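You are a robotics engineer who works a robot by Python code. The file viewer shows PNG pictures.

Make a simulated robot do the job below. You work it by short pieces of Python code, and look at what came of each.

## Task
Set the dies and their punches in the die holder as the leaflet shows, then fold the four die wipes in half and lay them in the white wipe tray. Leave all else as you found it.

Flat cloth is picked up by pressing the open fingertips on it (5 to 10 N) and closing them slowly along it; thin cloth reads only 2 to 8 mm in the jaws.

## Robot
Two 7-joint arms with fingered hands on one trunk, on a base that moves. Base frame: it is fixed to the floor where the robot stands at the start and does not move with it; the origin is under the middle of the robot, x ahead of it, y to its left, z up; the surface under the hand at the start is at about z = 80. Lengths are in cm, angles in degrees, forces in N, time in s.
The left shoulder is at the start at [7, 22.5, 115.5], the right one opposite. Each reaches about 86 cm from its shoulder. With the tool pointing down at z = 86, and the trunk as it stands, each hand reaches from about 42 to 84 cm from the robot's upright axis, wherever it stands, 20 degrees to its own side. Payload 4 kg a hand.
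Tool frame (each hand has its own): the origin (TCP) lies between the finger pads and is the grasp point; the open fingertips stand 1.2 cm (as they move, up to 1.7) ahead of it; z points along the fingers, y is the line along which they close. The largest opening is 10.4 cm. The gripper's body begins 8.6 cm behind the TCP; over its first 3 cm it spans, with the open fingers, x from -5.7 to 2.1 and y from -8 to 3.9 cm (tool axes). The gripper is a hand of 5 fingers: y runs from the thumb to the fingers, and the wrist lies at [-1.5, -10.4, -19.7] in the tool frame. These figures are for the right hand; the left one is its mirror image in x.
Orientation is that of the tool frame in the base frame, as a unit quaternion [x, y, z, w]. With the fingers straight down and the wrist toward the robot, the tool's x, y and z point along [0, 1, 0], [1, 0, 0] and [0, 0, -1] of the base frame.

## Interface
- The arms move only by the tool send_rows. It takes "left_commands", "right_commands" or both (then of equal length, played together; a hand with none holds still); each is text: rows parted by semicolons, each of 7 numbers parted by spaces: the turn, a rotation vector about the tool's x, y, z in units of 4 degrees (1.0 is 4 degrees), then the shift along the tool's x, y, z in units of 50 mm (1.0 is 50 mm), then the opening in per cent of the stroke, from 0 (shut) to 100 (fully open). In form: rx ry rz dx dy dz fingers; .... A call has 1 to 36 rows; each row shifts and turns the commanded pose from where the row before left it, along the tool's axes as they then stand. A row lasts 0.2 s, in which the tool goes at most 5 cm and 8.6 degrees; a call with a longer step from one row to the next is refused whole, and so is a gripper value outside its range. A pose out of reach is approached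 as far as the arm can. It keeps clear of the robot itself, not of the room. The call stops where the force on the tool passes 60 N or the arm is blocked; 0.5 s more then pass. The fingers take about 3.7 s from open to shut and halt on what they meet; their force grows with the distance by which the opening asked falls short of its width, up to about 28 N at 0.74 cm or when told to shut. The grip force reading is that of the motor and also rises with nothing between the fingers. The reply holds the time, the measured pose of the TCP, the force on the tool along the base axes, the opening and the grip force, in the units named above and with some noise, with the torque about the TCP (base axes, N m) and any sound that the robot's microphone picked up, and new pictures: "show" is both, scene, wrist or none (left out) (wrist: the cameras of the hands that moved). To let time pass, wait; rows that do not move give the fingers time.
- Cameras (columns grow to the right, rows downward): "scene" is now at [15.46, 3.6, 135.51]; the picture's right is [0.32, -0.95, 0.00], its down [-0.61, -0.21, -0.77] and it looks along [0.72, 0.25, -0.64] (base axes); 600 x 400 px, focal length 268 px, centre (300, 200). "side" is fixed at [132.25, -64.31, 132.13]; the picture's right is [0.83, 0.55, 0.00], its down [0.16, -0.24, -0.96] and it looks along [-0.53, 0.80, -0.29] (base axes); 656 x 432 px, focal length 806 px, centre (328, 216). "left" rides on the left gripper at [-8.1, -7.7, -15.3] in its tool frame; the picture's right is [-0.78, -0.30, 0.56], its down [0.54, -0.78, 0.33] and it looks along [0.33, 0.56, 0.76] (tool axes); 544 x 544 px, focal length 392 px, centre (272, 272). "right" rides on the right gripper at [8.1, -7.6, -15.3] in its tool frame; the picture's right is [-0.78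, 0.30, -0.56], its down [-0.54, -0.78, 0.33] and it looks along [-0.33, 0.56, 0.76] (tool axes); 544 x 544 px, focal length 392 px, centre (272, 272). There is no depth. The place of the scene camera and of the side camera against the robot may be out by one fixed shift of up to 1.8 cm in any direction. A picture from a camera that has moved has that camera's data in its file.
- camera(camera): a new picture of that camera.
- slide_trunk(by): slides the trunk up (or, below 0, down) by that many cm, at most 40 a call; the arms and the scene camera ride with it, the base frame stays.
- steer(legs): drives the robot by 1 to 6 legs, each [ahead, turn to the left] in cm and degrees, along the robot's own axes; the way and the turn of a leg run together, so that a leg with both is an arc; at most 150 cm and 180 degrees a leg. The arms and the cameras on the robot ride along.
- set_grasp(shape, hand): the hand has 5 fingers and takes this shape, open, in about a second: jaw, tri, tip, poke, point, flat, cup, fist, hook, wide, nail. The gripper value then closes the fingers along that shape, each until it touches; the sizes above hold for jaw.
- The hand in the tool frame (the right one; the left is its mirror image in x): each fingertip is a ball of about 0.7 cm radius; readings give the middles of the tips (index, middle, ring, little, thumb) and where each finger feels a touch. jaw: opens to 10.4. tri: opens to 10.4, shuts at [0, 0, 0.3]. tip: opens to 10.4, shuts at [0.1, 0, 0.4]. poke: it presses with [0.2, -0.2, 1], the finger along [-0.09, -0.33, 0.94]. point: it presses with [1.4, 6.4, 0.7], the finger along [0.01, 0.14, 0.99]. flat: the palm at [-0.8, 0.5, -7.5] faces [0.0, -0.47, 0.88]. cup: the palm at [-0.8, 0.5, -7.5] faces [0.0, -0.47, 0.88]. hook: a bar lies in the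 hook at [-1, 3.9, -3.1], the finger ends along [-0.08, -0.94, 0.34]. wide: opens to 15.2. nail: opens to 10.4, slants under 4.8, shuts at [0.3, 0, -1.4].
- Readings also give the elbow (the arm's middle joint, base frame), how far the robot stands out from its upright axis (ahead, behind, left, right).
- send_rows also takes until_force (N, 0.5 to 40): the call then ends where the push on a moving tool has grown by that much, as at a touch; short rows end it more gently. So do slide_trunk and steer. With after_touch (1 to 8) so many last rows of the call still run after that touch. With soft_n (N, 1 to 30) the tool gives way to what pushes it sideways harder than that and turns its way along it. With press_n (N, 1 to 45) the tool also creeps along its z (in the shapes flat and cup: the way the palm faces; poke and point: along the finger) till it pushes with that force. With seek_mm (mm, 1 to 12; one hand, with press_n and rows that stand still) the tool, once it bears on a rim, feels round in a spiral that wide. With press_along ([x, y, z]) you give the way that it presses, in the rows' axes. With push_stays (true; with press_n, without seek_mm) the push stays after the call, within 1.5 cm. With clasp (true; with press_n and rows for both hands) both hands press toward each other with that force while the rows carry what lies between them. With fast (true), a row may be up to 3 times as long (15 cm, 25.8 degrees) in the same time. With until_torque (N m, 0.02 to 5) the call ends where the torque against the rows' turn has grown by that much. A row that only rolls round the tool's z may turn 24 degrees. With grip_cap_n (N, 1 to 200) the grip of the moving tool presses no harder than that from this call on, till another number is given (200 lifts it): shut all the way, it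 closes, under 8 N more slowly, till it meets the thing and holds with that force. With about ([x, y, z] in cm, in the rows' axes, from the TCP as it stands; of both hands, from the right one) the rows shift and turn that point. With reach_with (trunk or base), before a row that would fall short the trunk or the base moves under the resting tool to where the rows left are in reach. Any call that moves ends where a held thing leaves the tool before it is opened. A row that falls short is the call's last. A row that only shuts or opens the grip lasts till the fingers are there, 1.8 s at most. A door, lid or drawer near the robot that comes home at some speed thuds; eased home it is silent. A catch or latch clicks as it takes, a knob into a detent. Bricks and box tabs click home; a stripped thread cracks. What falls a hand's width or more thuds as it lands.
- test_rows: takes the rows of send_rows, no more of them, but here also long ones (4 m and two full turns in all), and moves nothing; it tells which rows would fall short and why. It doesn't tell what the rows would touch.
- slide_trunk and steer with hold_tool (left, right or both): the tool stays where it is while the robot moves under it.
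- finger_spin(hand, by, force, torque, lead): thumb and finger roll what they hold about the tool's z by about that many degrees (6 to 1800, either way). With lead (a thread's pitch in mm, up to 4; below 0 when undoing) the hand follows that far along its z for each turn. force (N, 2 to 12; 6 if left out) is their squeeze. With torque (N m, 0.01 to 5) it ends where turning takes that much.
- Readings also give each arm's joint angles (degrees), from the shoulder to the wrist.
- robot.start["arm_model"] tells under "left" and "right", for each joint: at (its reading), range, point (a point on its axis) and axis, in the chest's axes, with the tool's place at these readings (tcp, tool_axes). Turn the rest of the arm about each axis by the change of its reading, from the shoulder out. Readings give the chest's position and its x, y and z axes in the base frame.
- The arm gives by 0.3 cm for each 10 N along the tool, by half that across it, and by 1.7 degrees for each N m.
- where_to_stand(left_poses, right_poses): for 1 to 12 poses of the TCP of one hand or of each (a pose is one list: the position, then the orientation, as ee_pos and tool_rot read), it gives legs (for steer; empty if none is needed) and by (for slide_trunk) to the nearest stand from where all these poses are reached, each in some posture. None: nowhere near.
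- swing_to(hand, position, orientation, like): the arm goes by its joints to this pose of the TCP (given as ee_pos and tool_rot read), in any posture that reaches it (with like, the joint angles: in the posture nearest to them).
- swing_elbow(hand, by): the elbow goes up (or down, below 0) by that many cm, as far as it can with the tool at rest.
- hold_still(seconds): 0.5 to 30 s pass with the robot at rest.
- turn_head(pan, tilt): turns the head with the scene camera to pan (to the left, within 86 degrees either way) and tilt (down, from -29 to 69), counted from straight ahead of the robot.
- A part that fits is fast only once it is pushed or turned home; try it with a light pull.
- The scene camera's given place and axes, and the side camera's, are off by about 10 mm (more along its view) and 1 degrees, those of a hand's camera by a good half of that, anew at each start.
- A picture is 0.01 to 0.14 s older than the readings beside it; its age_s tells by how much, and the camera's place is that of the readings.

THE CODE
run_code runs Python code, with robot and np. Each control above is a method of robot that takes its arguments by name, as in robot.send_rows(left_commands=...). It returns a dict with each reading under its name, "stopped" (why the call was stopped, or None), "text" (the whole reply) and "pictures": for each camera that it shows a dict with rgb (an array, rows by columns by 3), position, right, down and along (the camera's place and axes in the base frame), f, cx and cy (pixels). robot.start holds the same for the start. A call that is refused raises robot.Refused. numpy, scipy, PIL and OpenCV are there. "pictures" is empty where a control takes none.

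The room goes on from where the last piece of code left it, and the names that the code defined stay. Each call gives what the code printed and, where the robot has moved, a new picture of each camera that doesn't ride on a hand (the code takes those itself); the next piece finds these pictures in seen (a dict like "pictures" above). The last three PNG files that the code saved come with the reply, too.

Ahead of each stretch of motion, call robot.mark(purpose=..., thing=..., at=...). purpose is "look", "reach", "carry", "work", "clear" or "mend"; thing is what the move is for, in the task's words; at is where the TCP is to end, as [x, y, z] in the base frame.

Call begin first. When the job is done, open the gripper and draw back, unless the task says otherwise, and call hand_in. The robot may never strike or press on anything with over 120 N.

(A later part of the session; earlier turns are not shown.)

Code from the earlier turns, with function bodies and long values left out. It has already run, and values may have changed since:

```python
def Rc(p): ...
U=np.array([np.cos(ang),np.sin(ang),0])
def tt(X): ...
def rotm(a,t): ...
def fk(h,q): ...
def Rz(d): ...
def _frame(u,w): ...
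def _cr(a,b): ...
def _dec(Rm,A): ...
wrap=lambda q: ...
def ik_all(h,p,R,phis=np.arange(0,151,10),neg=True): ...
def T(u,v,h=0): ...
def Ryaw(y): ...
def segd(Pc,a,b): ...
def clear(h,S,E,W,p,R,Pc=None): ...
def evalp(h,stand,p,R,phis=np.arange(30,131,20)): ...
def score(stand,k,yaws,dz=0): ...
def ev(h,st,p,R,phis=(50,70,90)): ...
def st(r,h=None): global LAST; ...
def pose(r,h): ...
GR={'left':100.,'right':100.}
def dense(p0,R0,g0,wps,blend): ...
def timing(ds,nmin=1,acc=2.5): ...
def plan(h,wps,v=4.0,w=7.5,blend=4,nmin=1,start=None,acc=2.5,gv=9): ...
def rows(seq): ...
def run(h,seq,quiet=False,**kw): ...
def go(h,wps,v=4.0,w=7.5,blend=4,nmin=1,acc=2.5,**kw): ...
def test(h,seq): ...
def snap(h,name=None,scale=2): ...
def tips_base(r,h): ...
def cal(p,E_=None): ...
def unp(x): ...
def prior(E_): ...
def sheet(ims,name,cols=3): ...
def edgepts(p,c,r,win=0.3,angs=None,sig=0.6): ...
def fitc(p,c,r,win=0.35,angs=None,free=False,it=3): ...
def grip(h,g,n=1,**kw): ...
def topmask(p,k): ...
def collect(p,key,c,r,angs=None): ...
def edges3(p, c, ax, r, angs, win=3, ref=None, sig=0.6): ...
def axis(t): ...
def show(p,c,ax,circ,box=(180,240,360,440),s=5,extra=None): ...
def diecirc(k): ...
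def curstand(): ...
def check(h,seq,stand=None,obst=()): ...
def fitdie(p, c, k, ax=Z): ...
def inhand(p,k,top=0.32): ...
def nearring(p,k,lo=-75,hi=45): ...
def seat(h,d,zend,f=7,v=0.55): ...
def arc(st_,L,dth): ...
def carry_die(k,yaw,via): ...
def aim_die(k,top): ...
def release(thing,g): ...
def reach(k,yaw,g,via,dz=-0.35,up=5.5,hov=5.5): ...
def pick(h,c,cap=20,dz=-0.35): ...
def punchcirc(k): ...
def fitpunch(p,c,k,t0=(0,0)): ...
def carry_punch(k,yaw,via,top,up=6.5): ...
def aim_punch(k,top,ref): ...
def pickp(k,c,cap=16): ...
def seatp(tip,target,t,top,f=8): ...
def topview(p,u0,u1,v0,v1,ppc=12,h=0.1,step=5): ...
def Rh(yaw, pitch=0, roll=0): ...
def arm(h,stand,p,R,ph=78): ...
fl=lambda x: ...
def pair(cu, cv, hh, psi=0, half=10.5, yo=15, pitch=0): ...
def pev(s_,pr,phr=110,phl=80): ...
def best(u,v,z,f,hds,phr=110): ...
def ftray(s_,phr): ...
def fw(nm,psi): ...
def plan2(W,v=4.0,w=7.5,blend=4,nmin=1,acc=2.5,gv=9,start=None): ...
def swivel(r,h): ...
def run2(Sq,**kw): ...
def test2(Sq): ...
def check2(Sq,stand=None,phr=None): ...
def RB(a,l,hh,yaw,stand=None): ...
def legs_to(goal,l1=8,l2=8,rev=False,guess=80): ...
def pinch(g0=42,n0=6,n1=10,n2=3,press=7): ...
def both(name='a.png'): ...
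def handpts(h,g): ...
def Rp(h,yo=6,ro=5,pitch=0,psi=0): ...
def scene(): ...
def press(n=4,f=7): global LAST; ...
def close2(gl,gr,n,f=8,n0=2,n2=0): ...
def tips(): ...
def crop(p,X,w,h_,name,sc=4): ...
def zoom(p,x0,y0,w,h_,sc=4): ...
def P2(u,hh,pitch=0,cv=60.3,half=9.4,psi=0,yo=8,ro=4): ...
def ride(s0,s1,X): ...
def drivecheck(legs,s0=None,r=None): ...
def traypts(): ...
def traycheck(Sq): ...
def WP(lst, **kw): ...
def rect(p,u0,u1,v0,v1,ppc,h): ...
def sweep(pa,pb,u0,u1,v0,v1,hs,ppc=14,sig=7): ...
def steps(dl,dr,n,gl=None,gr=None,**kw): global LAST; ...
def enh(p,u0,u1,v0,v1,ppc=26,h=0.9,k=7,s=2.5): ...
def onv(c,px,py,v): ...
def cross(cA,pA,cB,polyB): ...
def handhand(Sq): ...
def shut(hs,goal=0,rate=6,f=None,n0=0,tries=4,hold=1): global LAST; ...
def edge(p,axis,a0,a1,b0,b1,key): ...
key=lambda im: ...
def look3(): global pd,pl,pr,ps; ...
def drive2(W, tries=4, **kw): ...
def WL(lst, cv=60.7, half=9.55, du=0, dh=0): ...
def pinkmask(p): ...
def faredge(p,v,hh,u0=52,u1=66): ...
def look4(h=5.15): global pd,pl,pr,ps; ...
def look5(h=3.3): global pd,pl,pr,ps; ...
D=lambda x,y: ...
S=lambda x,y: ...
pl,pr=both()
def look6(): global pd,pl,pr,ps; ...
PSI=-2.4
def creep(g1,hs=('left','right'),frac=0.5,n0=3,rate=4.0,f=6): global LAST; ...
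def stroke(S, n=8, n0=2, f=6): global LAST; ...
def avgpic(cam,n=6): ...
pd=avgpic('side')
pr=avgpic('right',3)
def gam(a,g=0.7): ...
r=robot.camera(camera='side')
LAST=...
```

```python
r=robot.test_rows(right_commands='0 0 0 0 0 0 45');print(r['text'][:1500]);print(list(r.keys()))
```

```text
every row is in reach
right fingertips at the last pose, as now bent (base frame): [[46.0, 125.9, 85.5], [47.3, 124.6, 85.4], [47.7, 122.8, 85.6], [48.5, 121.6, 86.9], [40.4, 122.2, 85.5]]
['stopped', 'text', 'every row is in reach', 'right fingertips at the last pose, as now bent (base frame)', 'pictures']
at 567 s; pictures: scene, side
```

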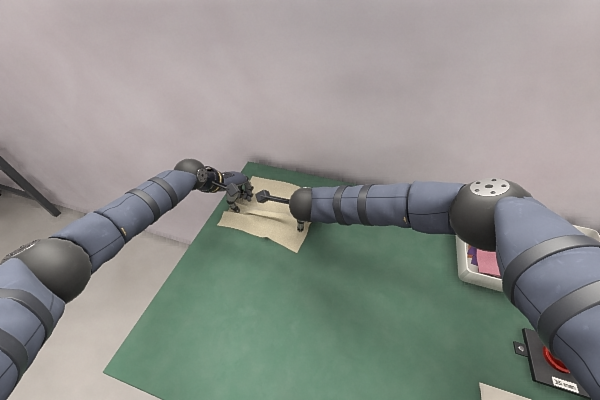

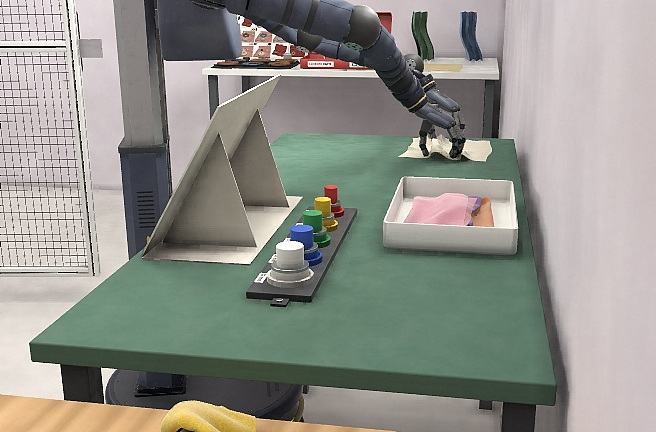

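```python
for h in('left','right'):
    r=robot.test_rows(**{h+'_commands':'0 0 0 0 0 0 %.0f'%GR[h]})
    k=[k for k in r if 'fingertips' in k][0]
    print(h,[tt(np.array(x)) for x in r[k]])
print(GR)
```

```text
left [array([ 49.71, 137.39,   0.41]), array([ 50.14, 138.95,   0.31]), array([ 49.83, 140.81,   0.51]), array([ 50.31, 142.23,   1.61]), array([ 44.71, 138.93,   0.31])]
right [array([ 50.25, 120.17,   0.41]), array([ 50.95, 118.47,   0.31]), array([ 50.63, 116.66,   0.51]), array([ 50.91, 115.24,   1.81]), array([ 43.66, 118.9 ,   0.41])]
{'left': 50, 'right': 45}
at 567 s; pictures: scene, side
```

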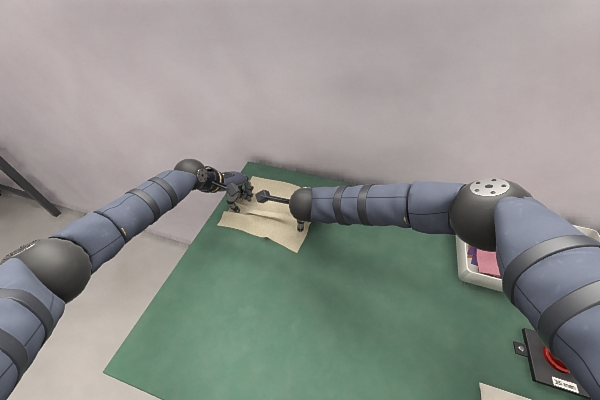

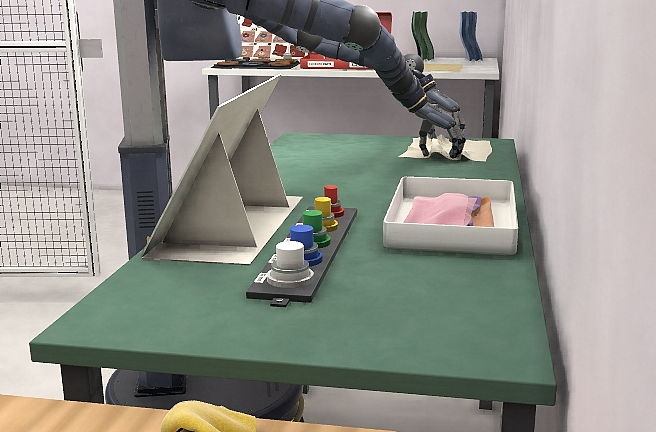

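```python
robot.mark(purpose='mend',thing='cream die wipe',at=[float(x) for x in T(48.75,119.2,1.25)])
Rr=Rp('right',8,4,1.3,PSI)
W={'right':[(T(47.4,119.2,4.0),Rr,45),(T(48.7,119.2,4.2),Rr,37),(T(48.7,119.2,1.85),Rr,37)]}
Sq=plan2(W,v=1.5,blend=1.0)
print(len(Sq['right']),[tt(x[0]) for x in Sq['right']])
r=run2(Sq);tips()
look6()
```

```text
8 [array([ 47.32, 119.19,   1.18]), array([ 47.33, 119.19,   1.44]), array([ 47.35, 119.19,   2.23]), array([ 47.45, 119.2 ,   3.54]), array([ 48.38, 119.2 ,   4.06]), array([ 48.7, 119.2,   2.9]), array([ 48.7 , 119.2 ,   2.11]), array([ 48.7 , 119.2 ,   1.85])]
t 569.9 stop None base [-4.89, 82.99, 40.6] chest [-4.74, 82.55, 130.11]
  left [36.65, 141.66, 86.34] T [ 47.65 138.31   1.25] [0.629, 0.776, -0.012, 0.036] F [-1.3, -1.9, 9.5] w 3.44 g 0.1 
    q [56.6, 25.1, -66.7, 48.8, 75.0, -38.9, -13.5] elbT [  7.62 142.95  28.81]
  right [44.93, 124.32, 86.42] T [ 48.66 119.12   1.33] [0.514, 0.857, 0.032, -0.018] F [-0.2, 0.1, -1.1] w 3.91 g 0.1 
    q [72.7, 5.9, -109.8, 62.5, 38.6, -56.6, 98.1] elbT [30.76 88.63 34.51]
    right rows 7 err [-0.01 -0.09 -0.52] [ 0.   -0.27 -0.1 ] swivel,clear (100, 11.0)
left [array([ 49.76, 137.3 ,   0.91]), array([ 50.19, 138.91,   0.93]), array([ 49.87, 140.8 ,   1.09]), array([ 50.38, 142.16,   2.13]), array([ 44.71, 138.83,   0.88])]
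right [array([ 51.11, 119.97,   0.97]), array([ 51.35, 118.32,   0.99]), array([ 51.62, 116.59,   1.15]), array([ 51.83, 115.12,   2.37]), array([ 45.93, 118.94,   0.95])]
pic 263
pic 264
at 570 s; pictures: scene, side, a.png, b.png, c.png
```

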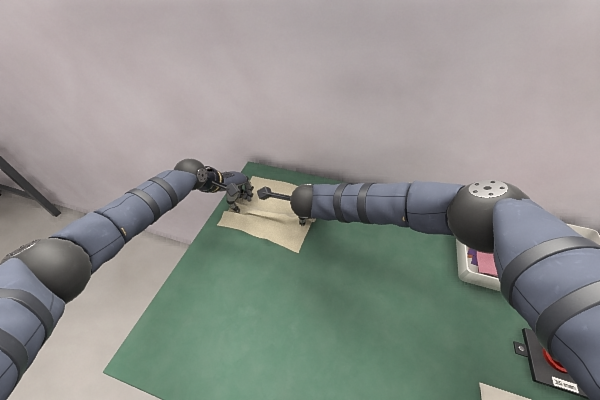

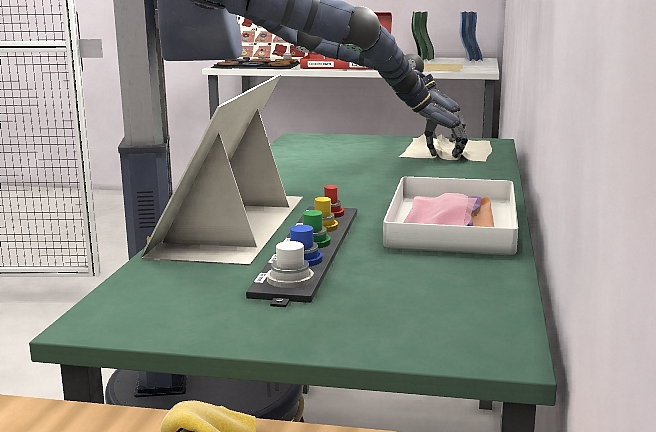

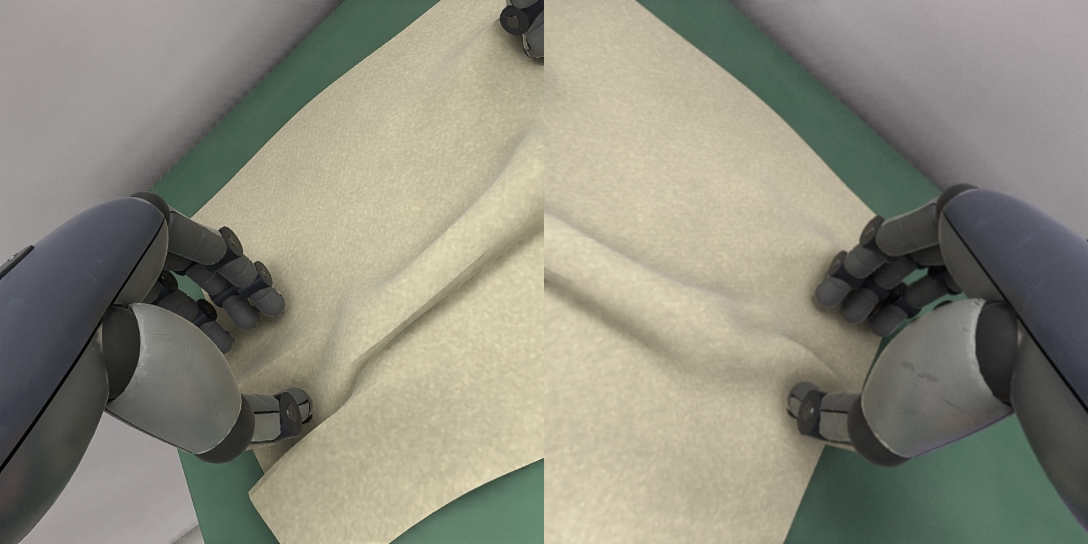

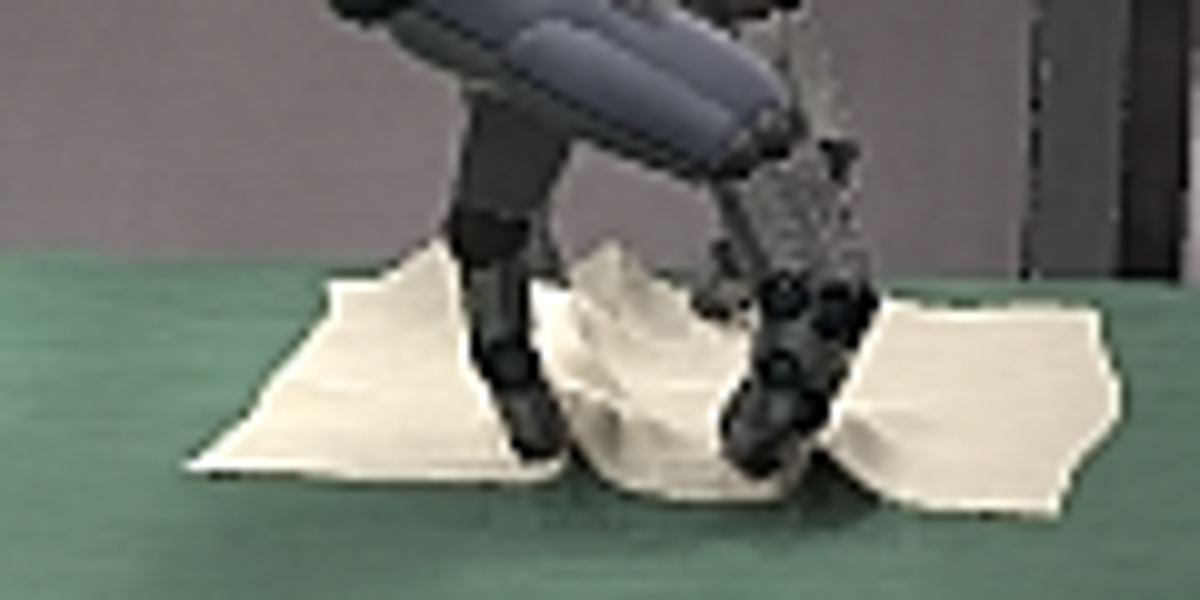

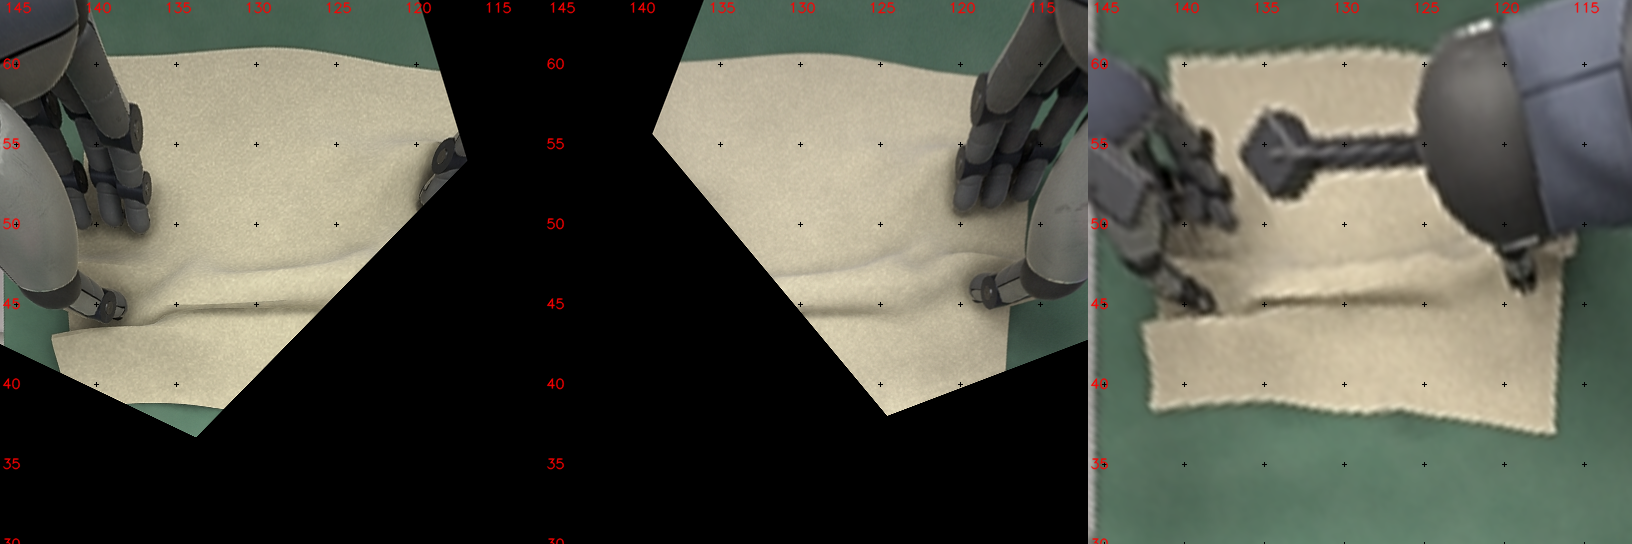

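```python
GR['left']=33
robot.mark(purpose='work',thing='cream die wipe',at=[float(x) for x in T(48.0,119.2,1.2)])
r=stroke({'left':(19,0.2),'right':(20,-0.7)},n=6,n0=3,f=5)
look6()
```

```text
t 572.2 None [(array([ 47.97, 138.3 ,   1.18]), [1.2, -0.3, 5.8], 1.7, 0.0), (array([ 48.43, 119.26,   1.08]), [6.6, 4.2, 5.1], 2.1, 5.4)]
left [array([ 49.57, 137.37,   0.95]), array([ 49.65, 139.08,   0.72]), array([ 50.23, 140.75,   1.08]), array([ 50.59, 142.2 ,   2.11]), array([ 46.62, 138.54,   0.9 ])]
right [array([ 49.43, 119.85,   0.93]), array([ 50.62, 118.42,   0.87]), array([ 50.12, 116.62,   0.91]), array([ 50.38, 115.06,   2.04]), array([ 47.95, 119.32,   1.15])]
pic 265
pic 266
at 573 s; pictures: scene, side, a.png, b.png, c.png
```

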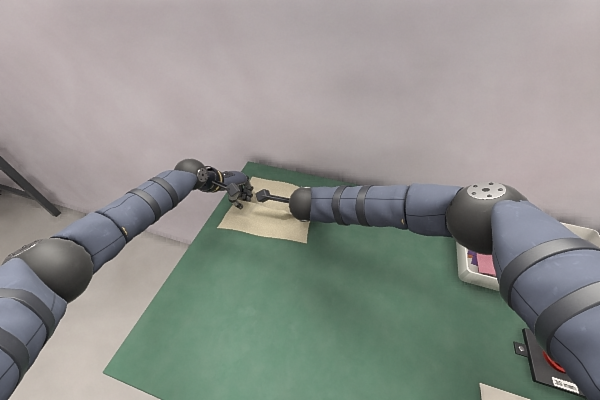

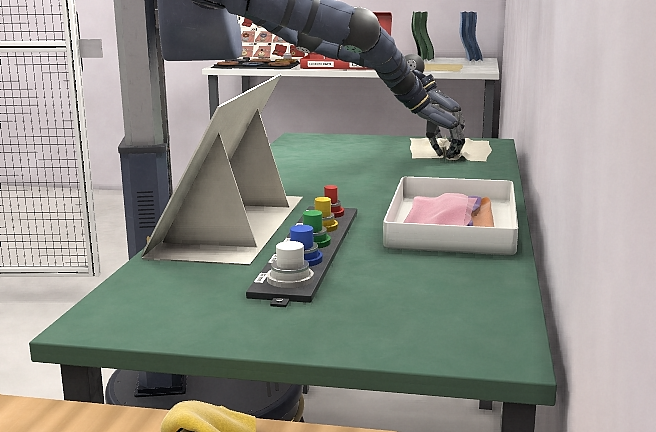

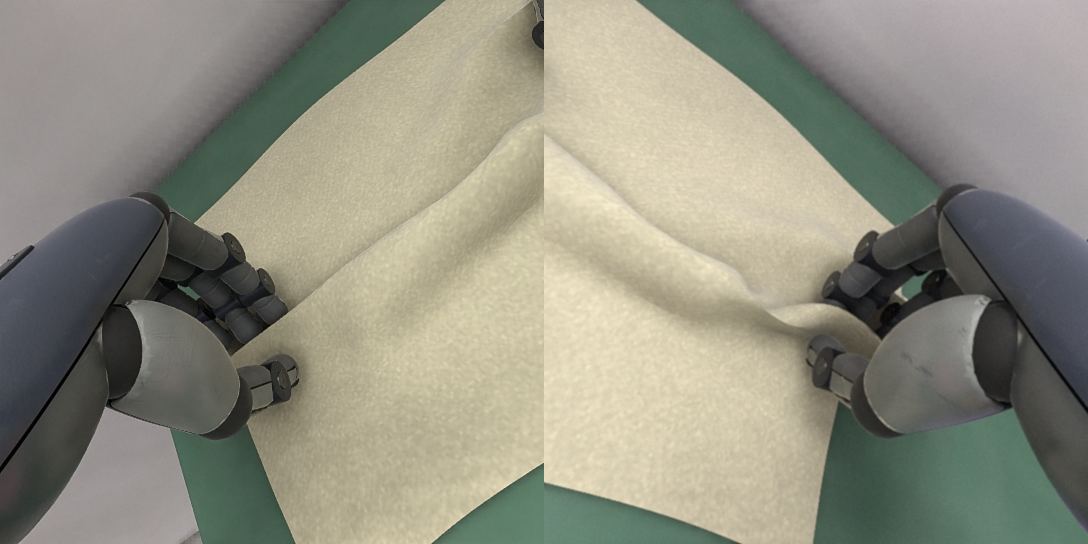

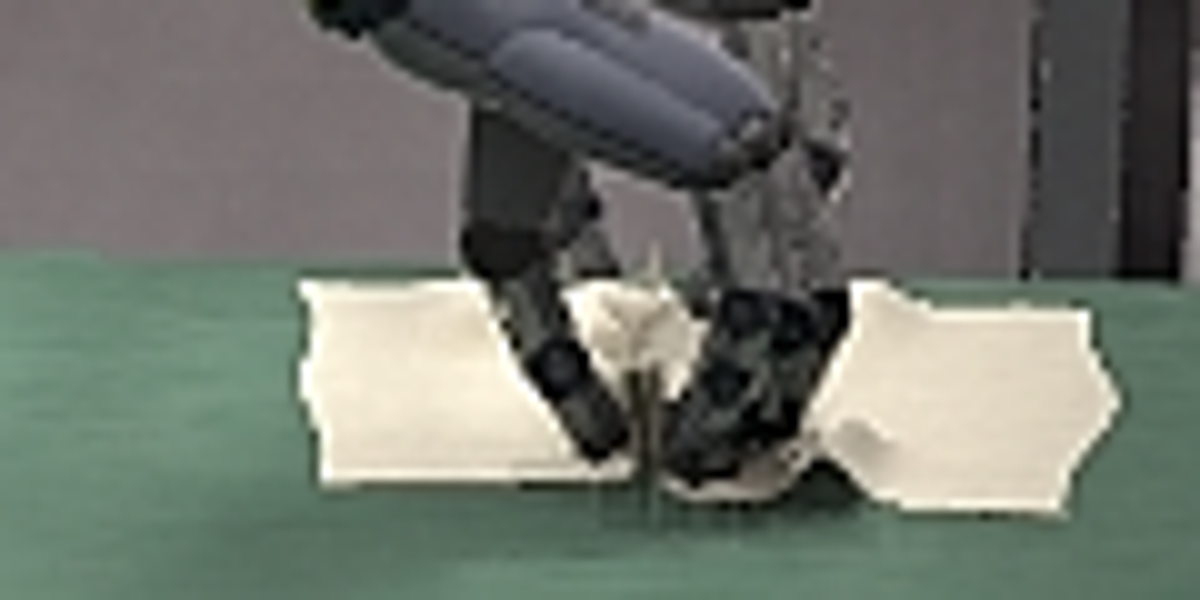

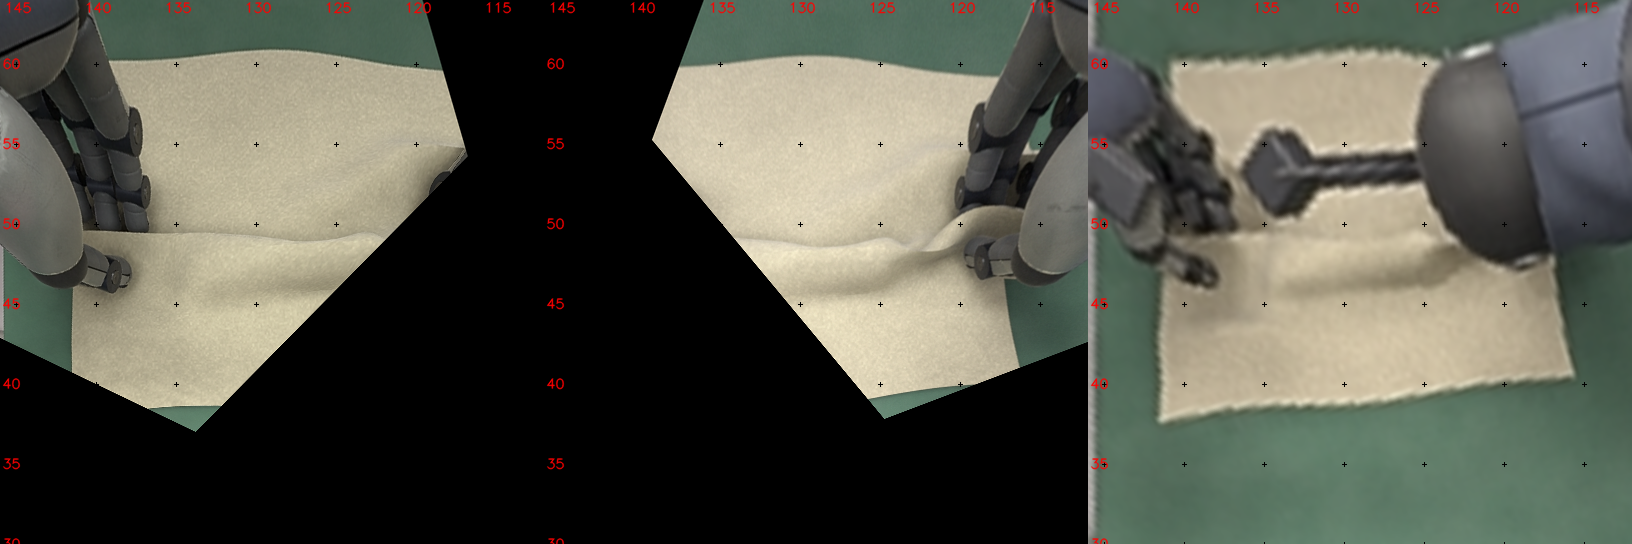

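```python
p,R=pose(LAST,'left');n=5;Dv=R.T@(U*0.55)/n/5.0
gs=np.linspace(17,9,n)
rw=['-0.5 0 0 0 0 0 19']*2+['0 0 0 %.4f %.4f %.4f %.1f'%(*Dv,g) for g in gs]
r=robot.send_rows(left_commands='; '.join(rw),press_n=5);LAST=r;GR['left']=9
print(r['stopped'],[(tt(r[h+'_ee_pos']),r[h+'_wrist_force'],r[h+'_gripper_width'],r[h+'_grip_force']) for h in('left','right')]);tips()
look6()
sheet([zoom(pl,120,220,240,240,4),zoom(pr,200,220,240,240,4)],'a.png',2)
```

```text
stopped in row 1 (right hand): the held thing left the tool; the commanded pose is now the measured one [(array([ 48.2 , 138.24,   1.35]), [2.3, -0.3, 2.5], 2.04, 0.0), (array([ 48.66, 119.32,   1.31]), [2.9, 1.1, 0.1], 1.97, 0.0)]
left [array([ 49.79, 137.31,   1.13]), array([ 50.4 , 138.9 ,   0.83]), array([ 50.45, 140.69,   1.25]), array([ 50.82, 142.14,   2.28]), array([ 45.98, 138.66,   0.91])]
right [array([ 50.28, 120.16,   1.11]), array([ 50.3 , 118.44,   0.98]), array([ 50.72, 116.7 ,   1.13]), array([ 50.98, 115.13,   2.33]), array([ 46.8 , 119.09,   0.86])]
pic 267
pic 268
at 574 s; pictures: scene, side, b.png, c.png, a.png
```

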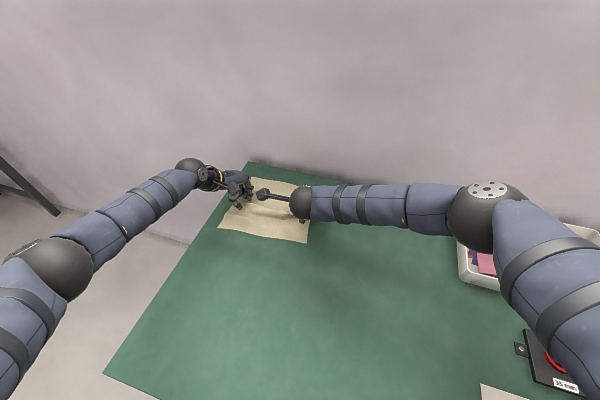

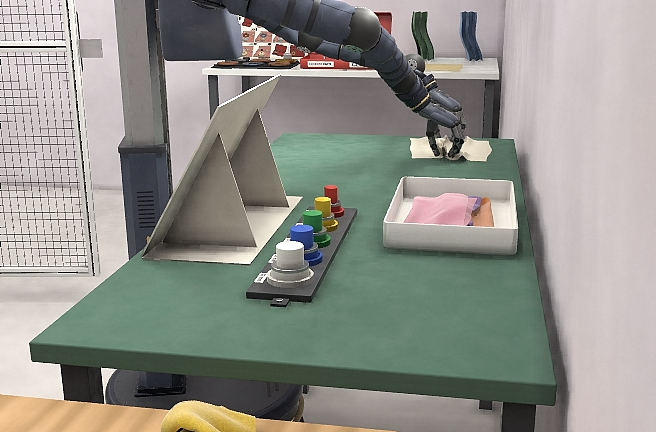

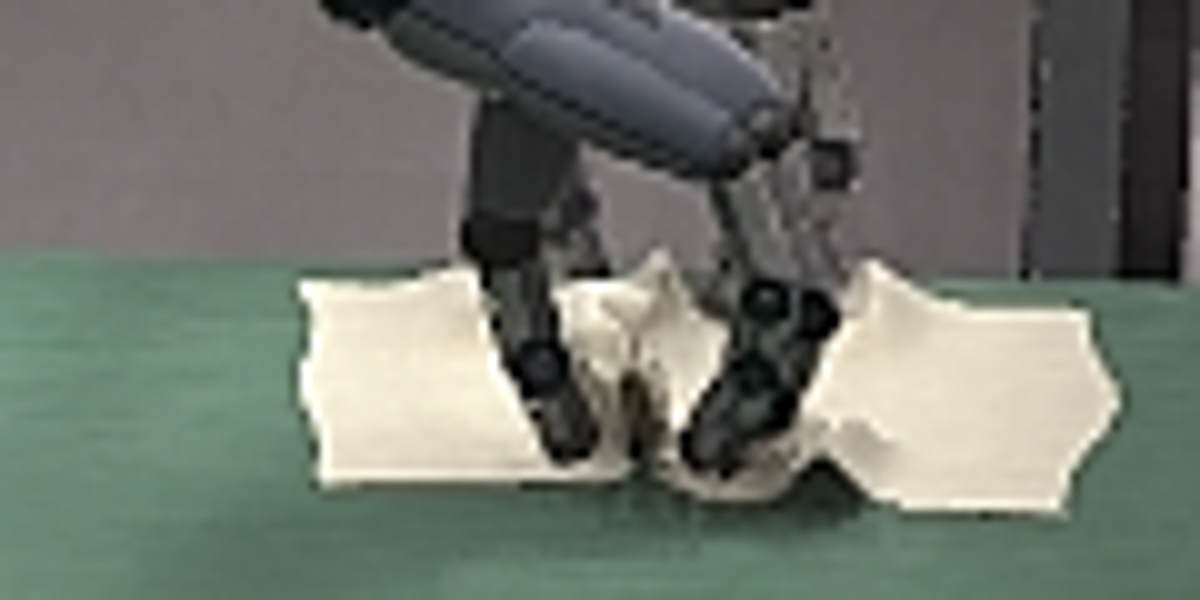

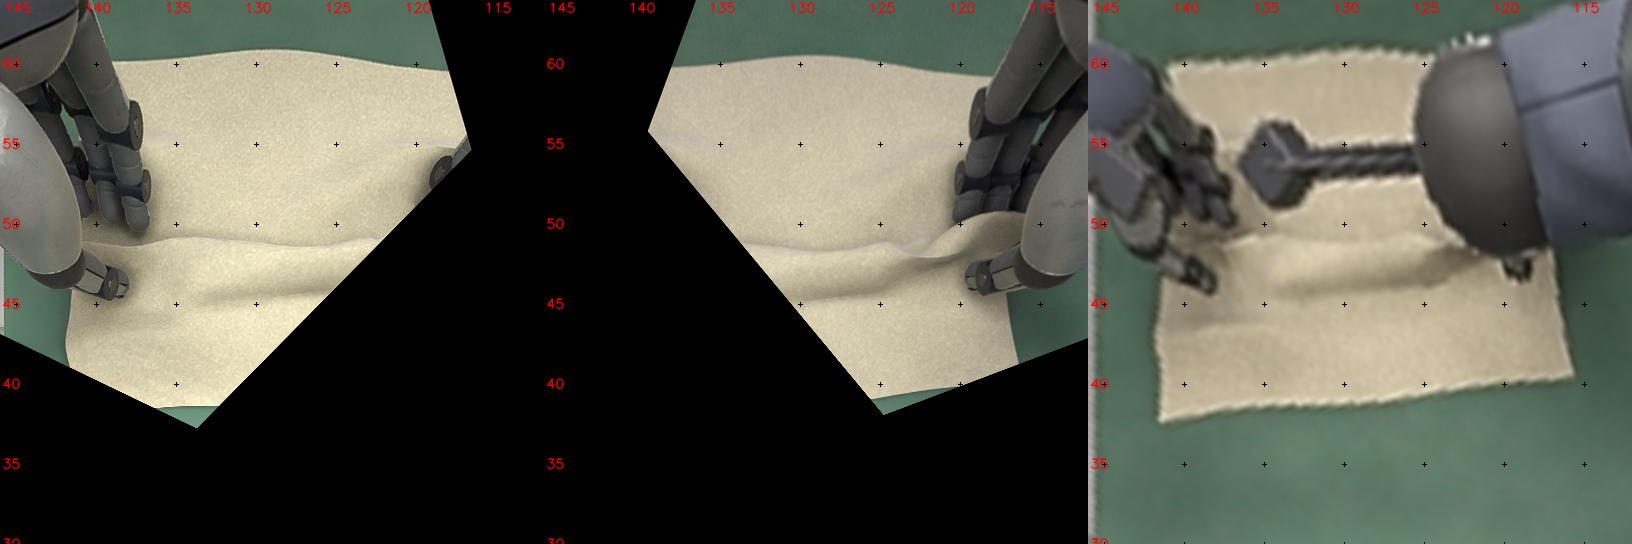

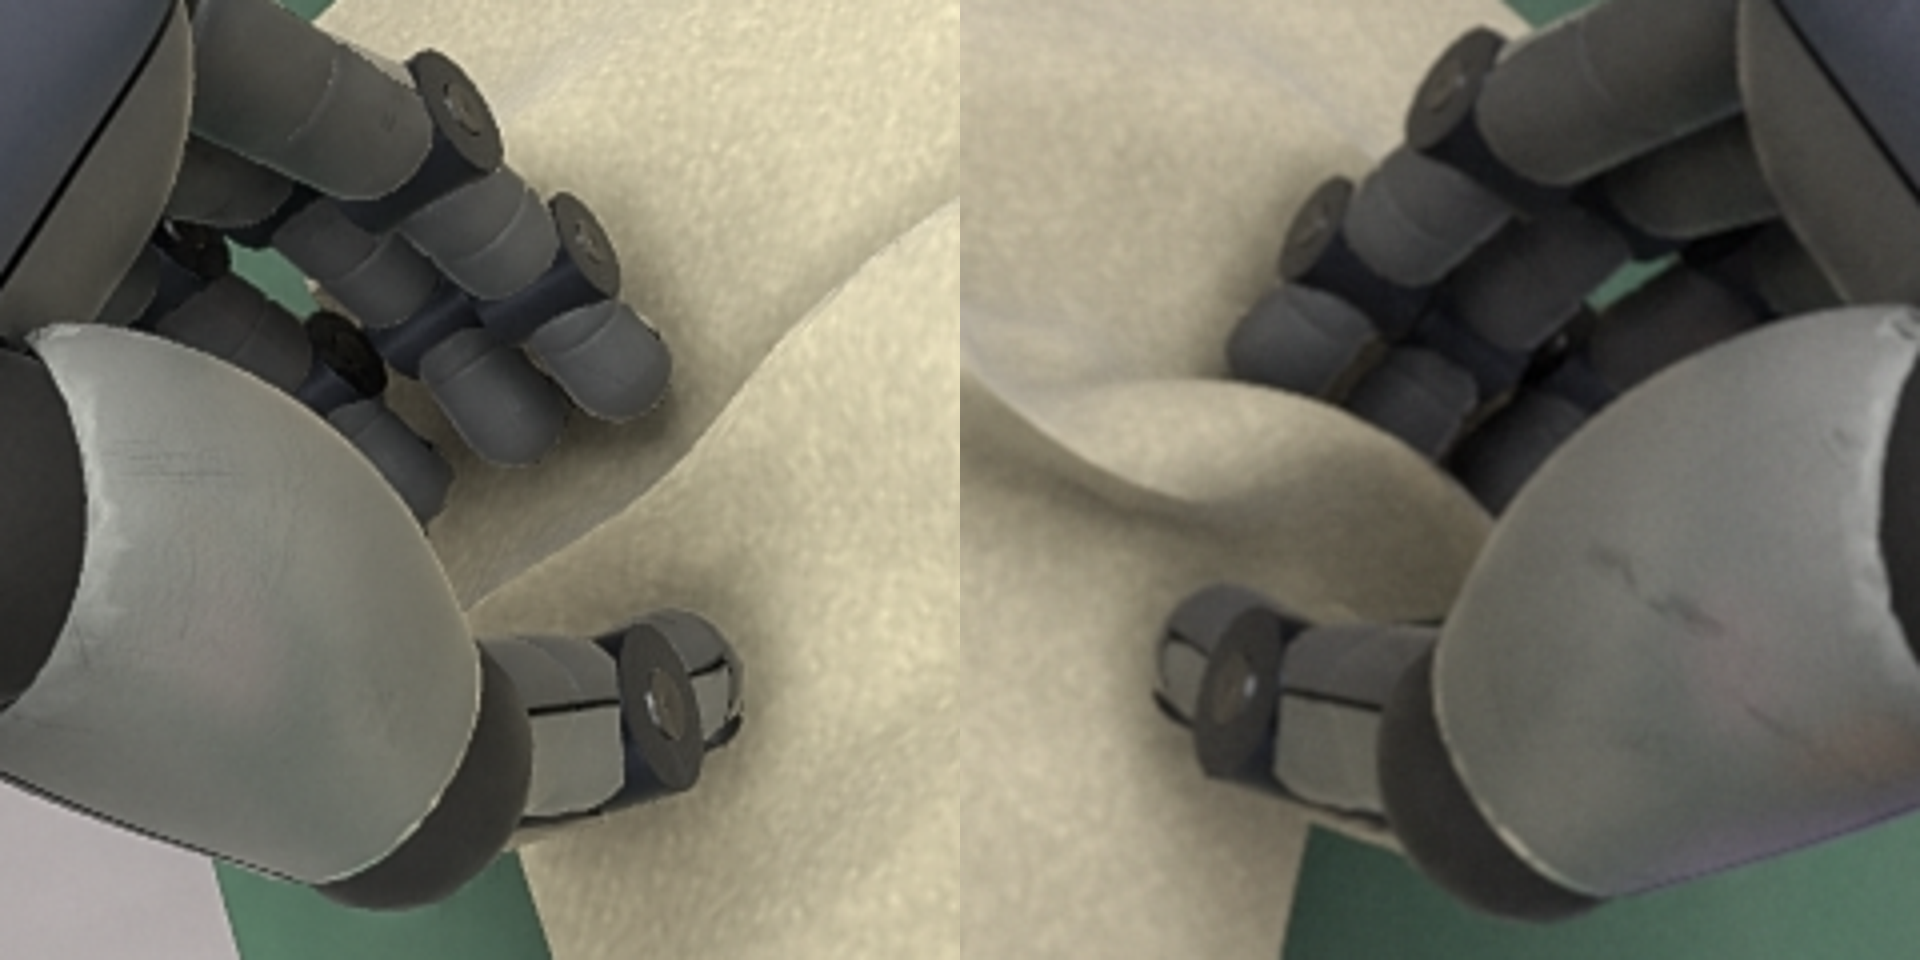

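```python
GR['left']=19.6;GR['right']=19
p,R=pose(LAST,'left');n=5;Dv=R.T@(U*0.45)/n/5.0
gs=np.linspace(17,9,n)
rw=['-0.3 0 0 0 0 0 19.6']*2+['0 0 0 %.4f %.4f %.4f %.1f'%(*Dv,g) for g in gs]
r=robot.send_rows(left_commands='; '.join(rw),press_n=5);LAST=r;GR['left']=9
print(r['stopped'],[(tt(r[h+'_ee_pos']),r[h+'_wrist_force'],r[h+'_gripper_width'],r[h+'_grip_force']) for h in('left','right')]);tips()
look6()
sheet([zoom(pl,120,220,240,240,4),zoom(pr,200,220,240,240,4)],'a.png',2)
```

```text
None [(array([ 48.73, 138.22,   1.15]), [1.5, -2.8, 7.5], 0.84, 0.0), (array([ 48.43, 119.33,   1.28]), [0.4, 1.1, -0.1], 2.12, 0.1)]
left [array([ 49.82, 137.43,   0.94]), array([ 50.05, 139.07,   0.79]), array([ 50.45, 140.75,   1.11]), array([ 50.84, 142.3 ,   2.17]), array([ 47.95, 138.23,   0.87])]
right [array([ 50.04, 120.17,   1.08]), array([ 50.25, 118.48,   0.88]), array([ 50.49, 116.71,   1.1 ]), array([ 50.75, 115.14,   2.29]), array([ 46.61, 119.18,   0.84])]
pic 269
pic 270
at 576 s; pictures: scene, side, b.png, c.png, a.png
```

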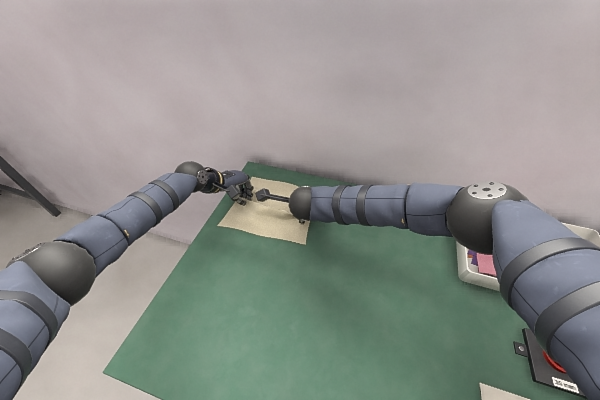

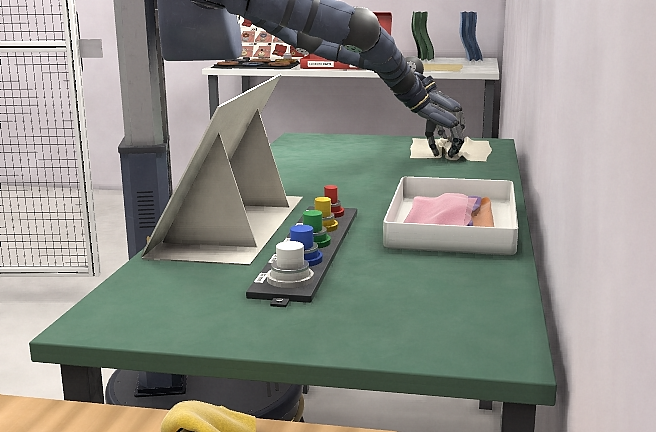

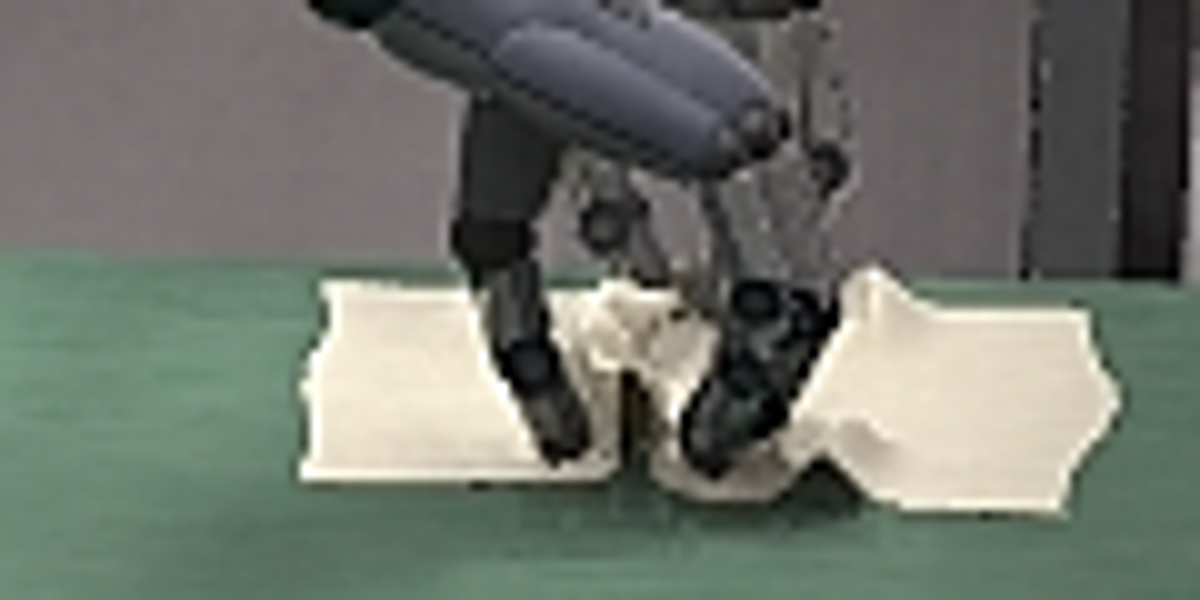

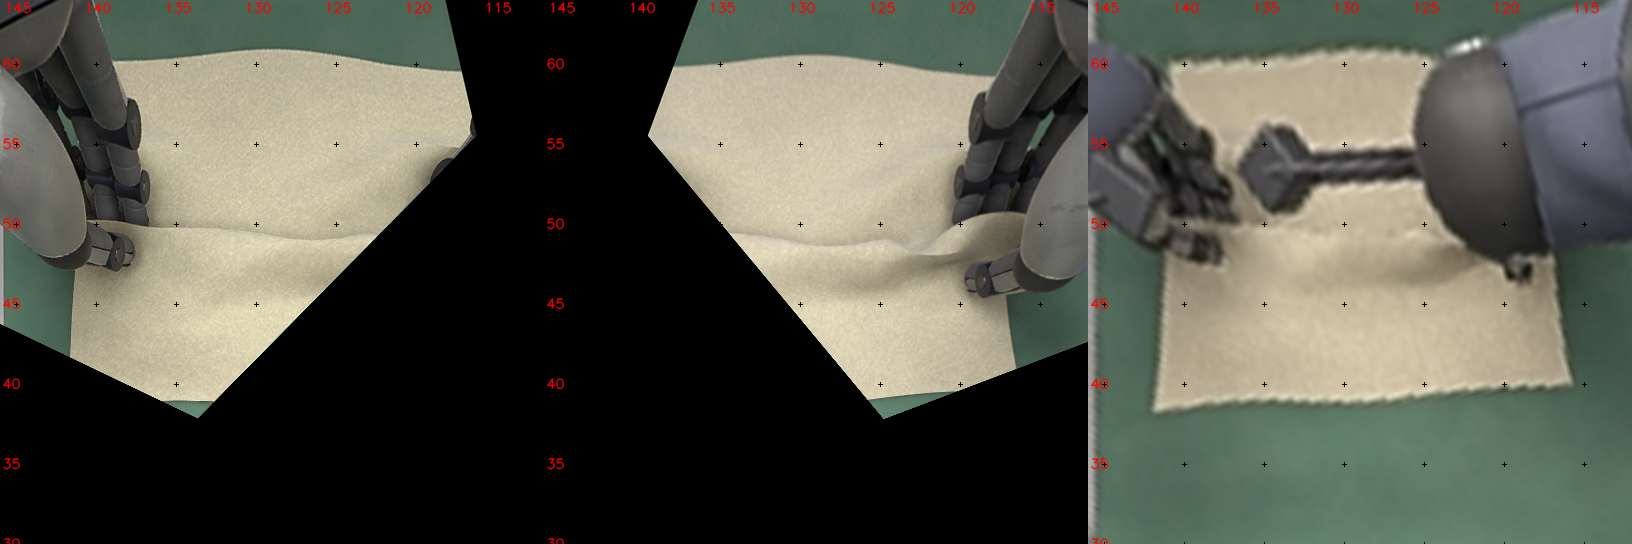

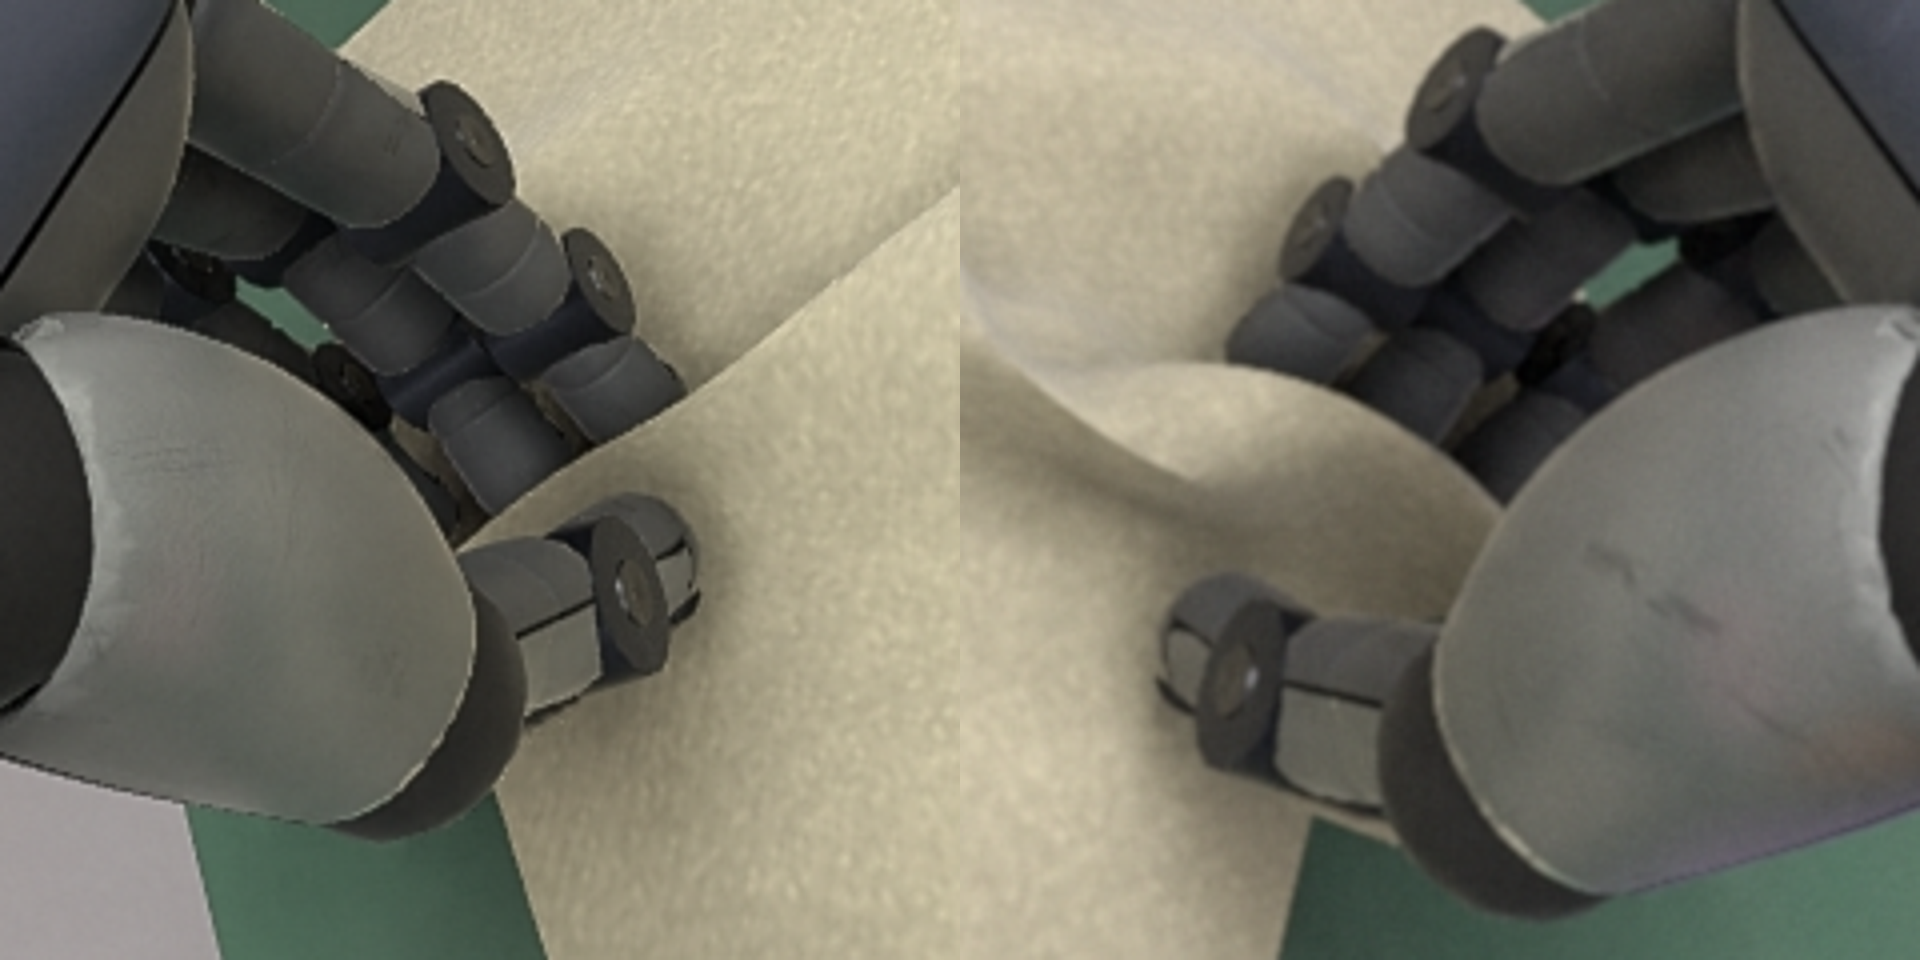

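```python
cmd={}
for h,dh,gs in(('left',0.6,[9,4,0,0,0]),('right',0.5,[14,9,4,0,0])):
    p,R=pose(LAST,h);D=R.T@np.array([0,0,dh])/5.0
    cmd[h+'_commands']='; '.join('0 0 0 %.4f %.4f %.4f %.1f'%(*(D*k),g) for k,g in zip([0.6,0.4,0,0,0],gs))
r=robot.send_rows(**cmd);LAST=r;GR['left']=GR['right']=0
print(r['stopped'],[(tt(r[h+'_ee_pos']),r[h+'_wrist_force'],r[h+'_gripper_width'],r[h+'_grip_force']) for h in('left','right')]);tips()
for ln in r['text'].split('\n'):
    if 'sound' in ln or 'touch' in ln or 'heard' in ln: print('    ',ln)
look6()
sheet([zoom(pl,120,220,240,240,4),zoom(pr,200,220,240,240,4)],'a.png',2)
```

```text
None [(array([ 48.58, 138.33,   1.18]), [0.9, -2.7, 0.7], 0.02, 27.8), (array([ 48.43, 119.31,   1.7 ]), [1.3, 1.4, -1.5], 0.38, 28.0)]
left [array([ 49.37, 137.32,   0.85]), array([ 49.39, 139.26,   0.84]), array([ 49.34, 141.04,   1.04]), array([ 49.61, 142.51,   2.09]), array([ 48.45, 138.26,   1.16])]
right [array([ 49.24, 120.39,   1.4 ]), array([ 49.38, 118.42,   1.42]), array([ 49.14, 116.58,   1.49]), array([ 49.45, 115.15,   2.63]), array([ 47.97, 119.57,   1.72])]
pic 271
pic 272
at 579 s; pictures: scene, side, b.png, c.png, a.png
```

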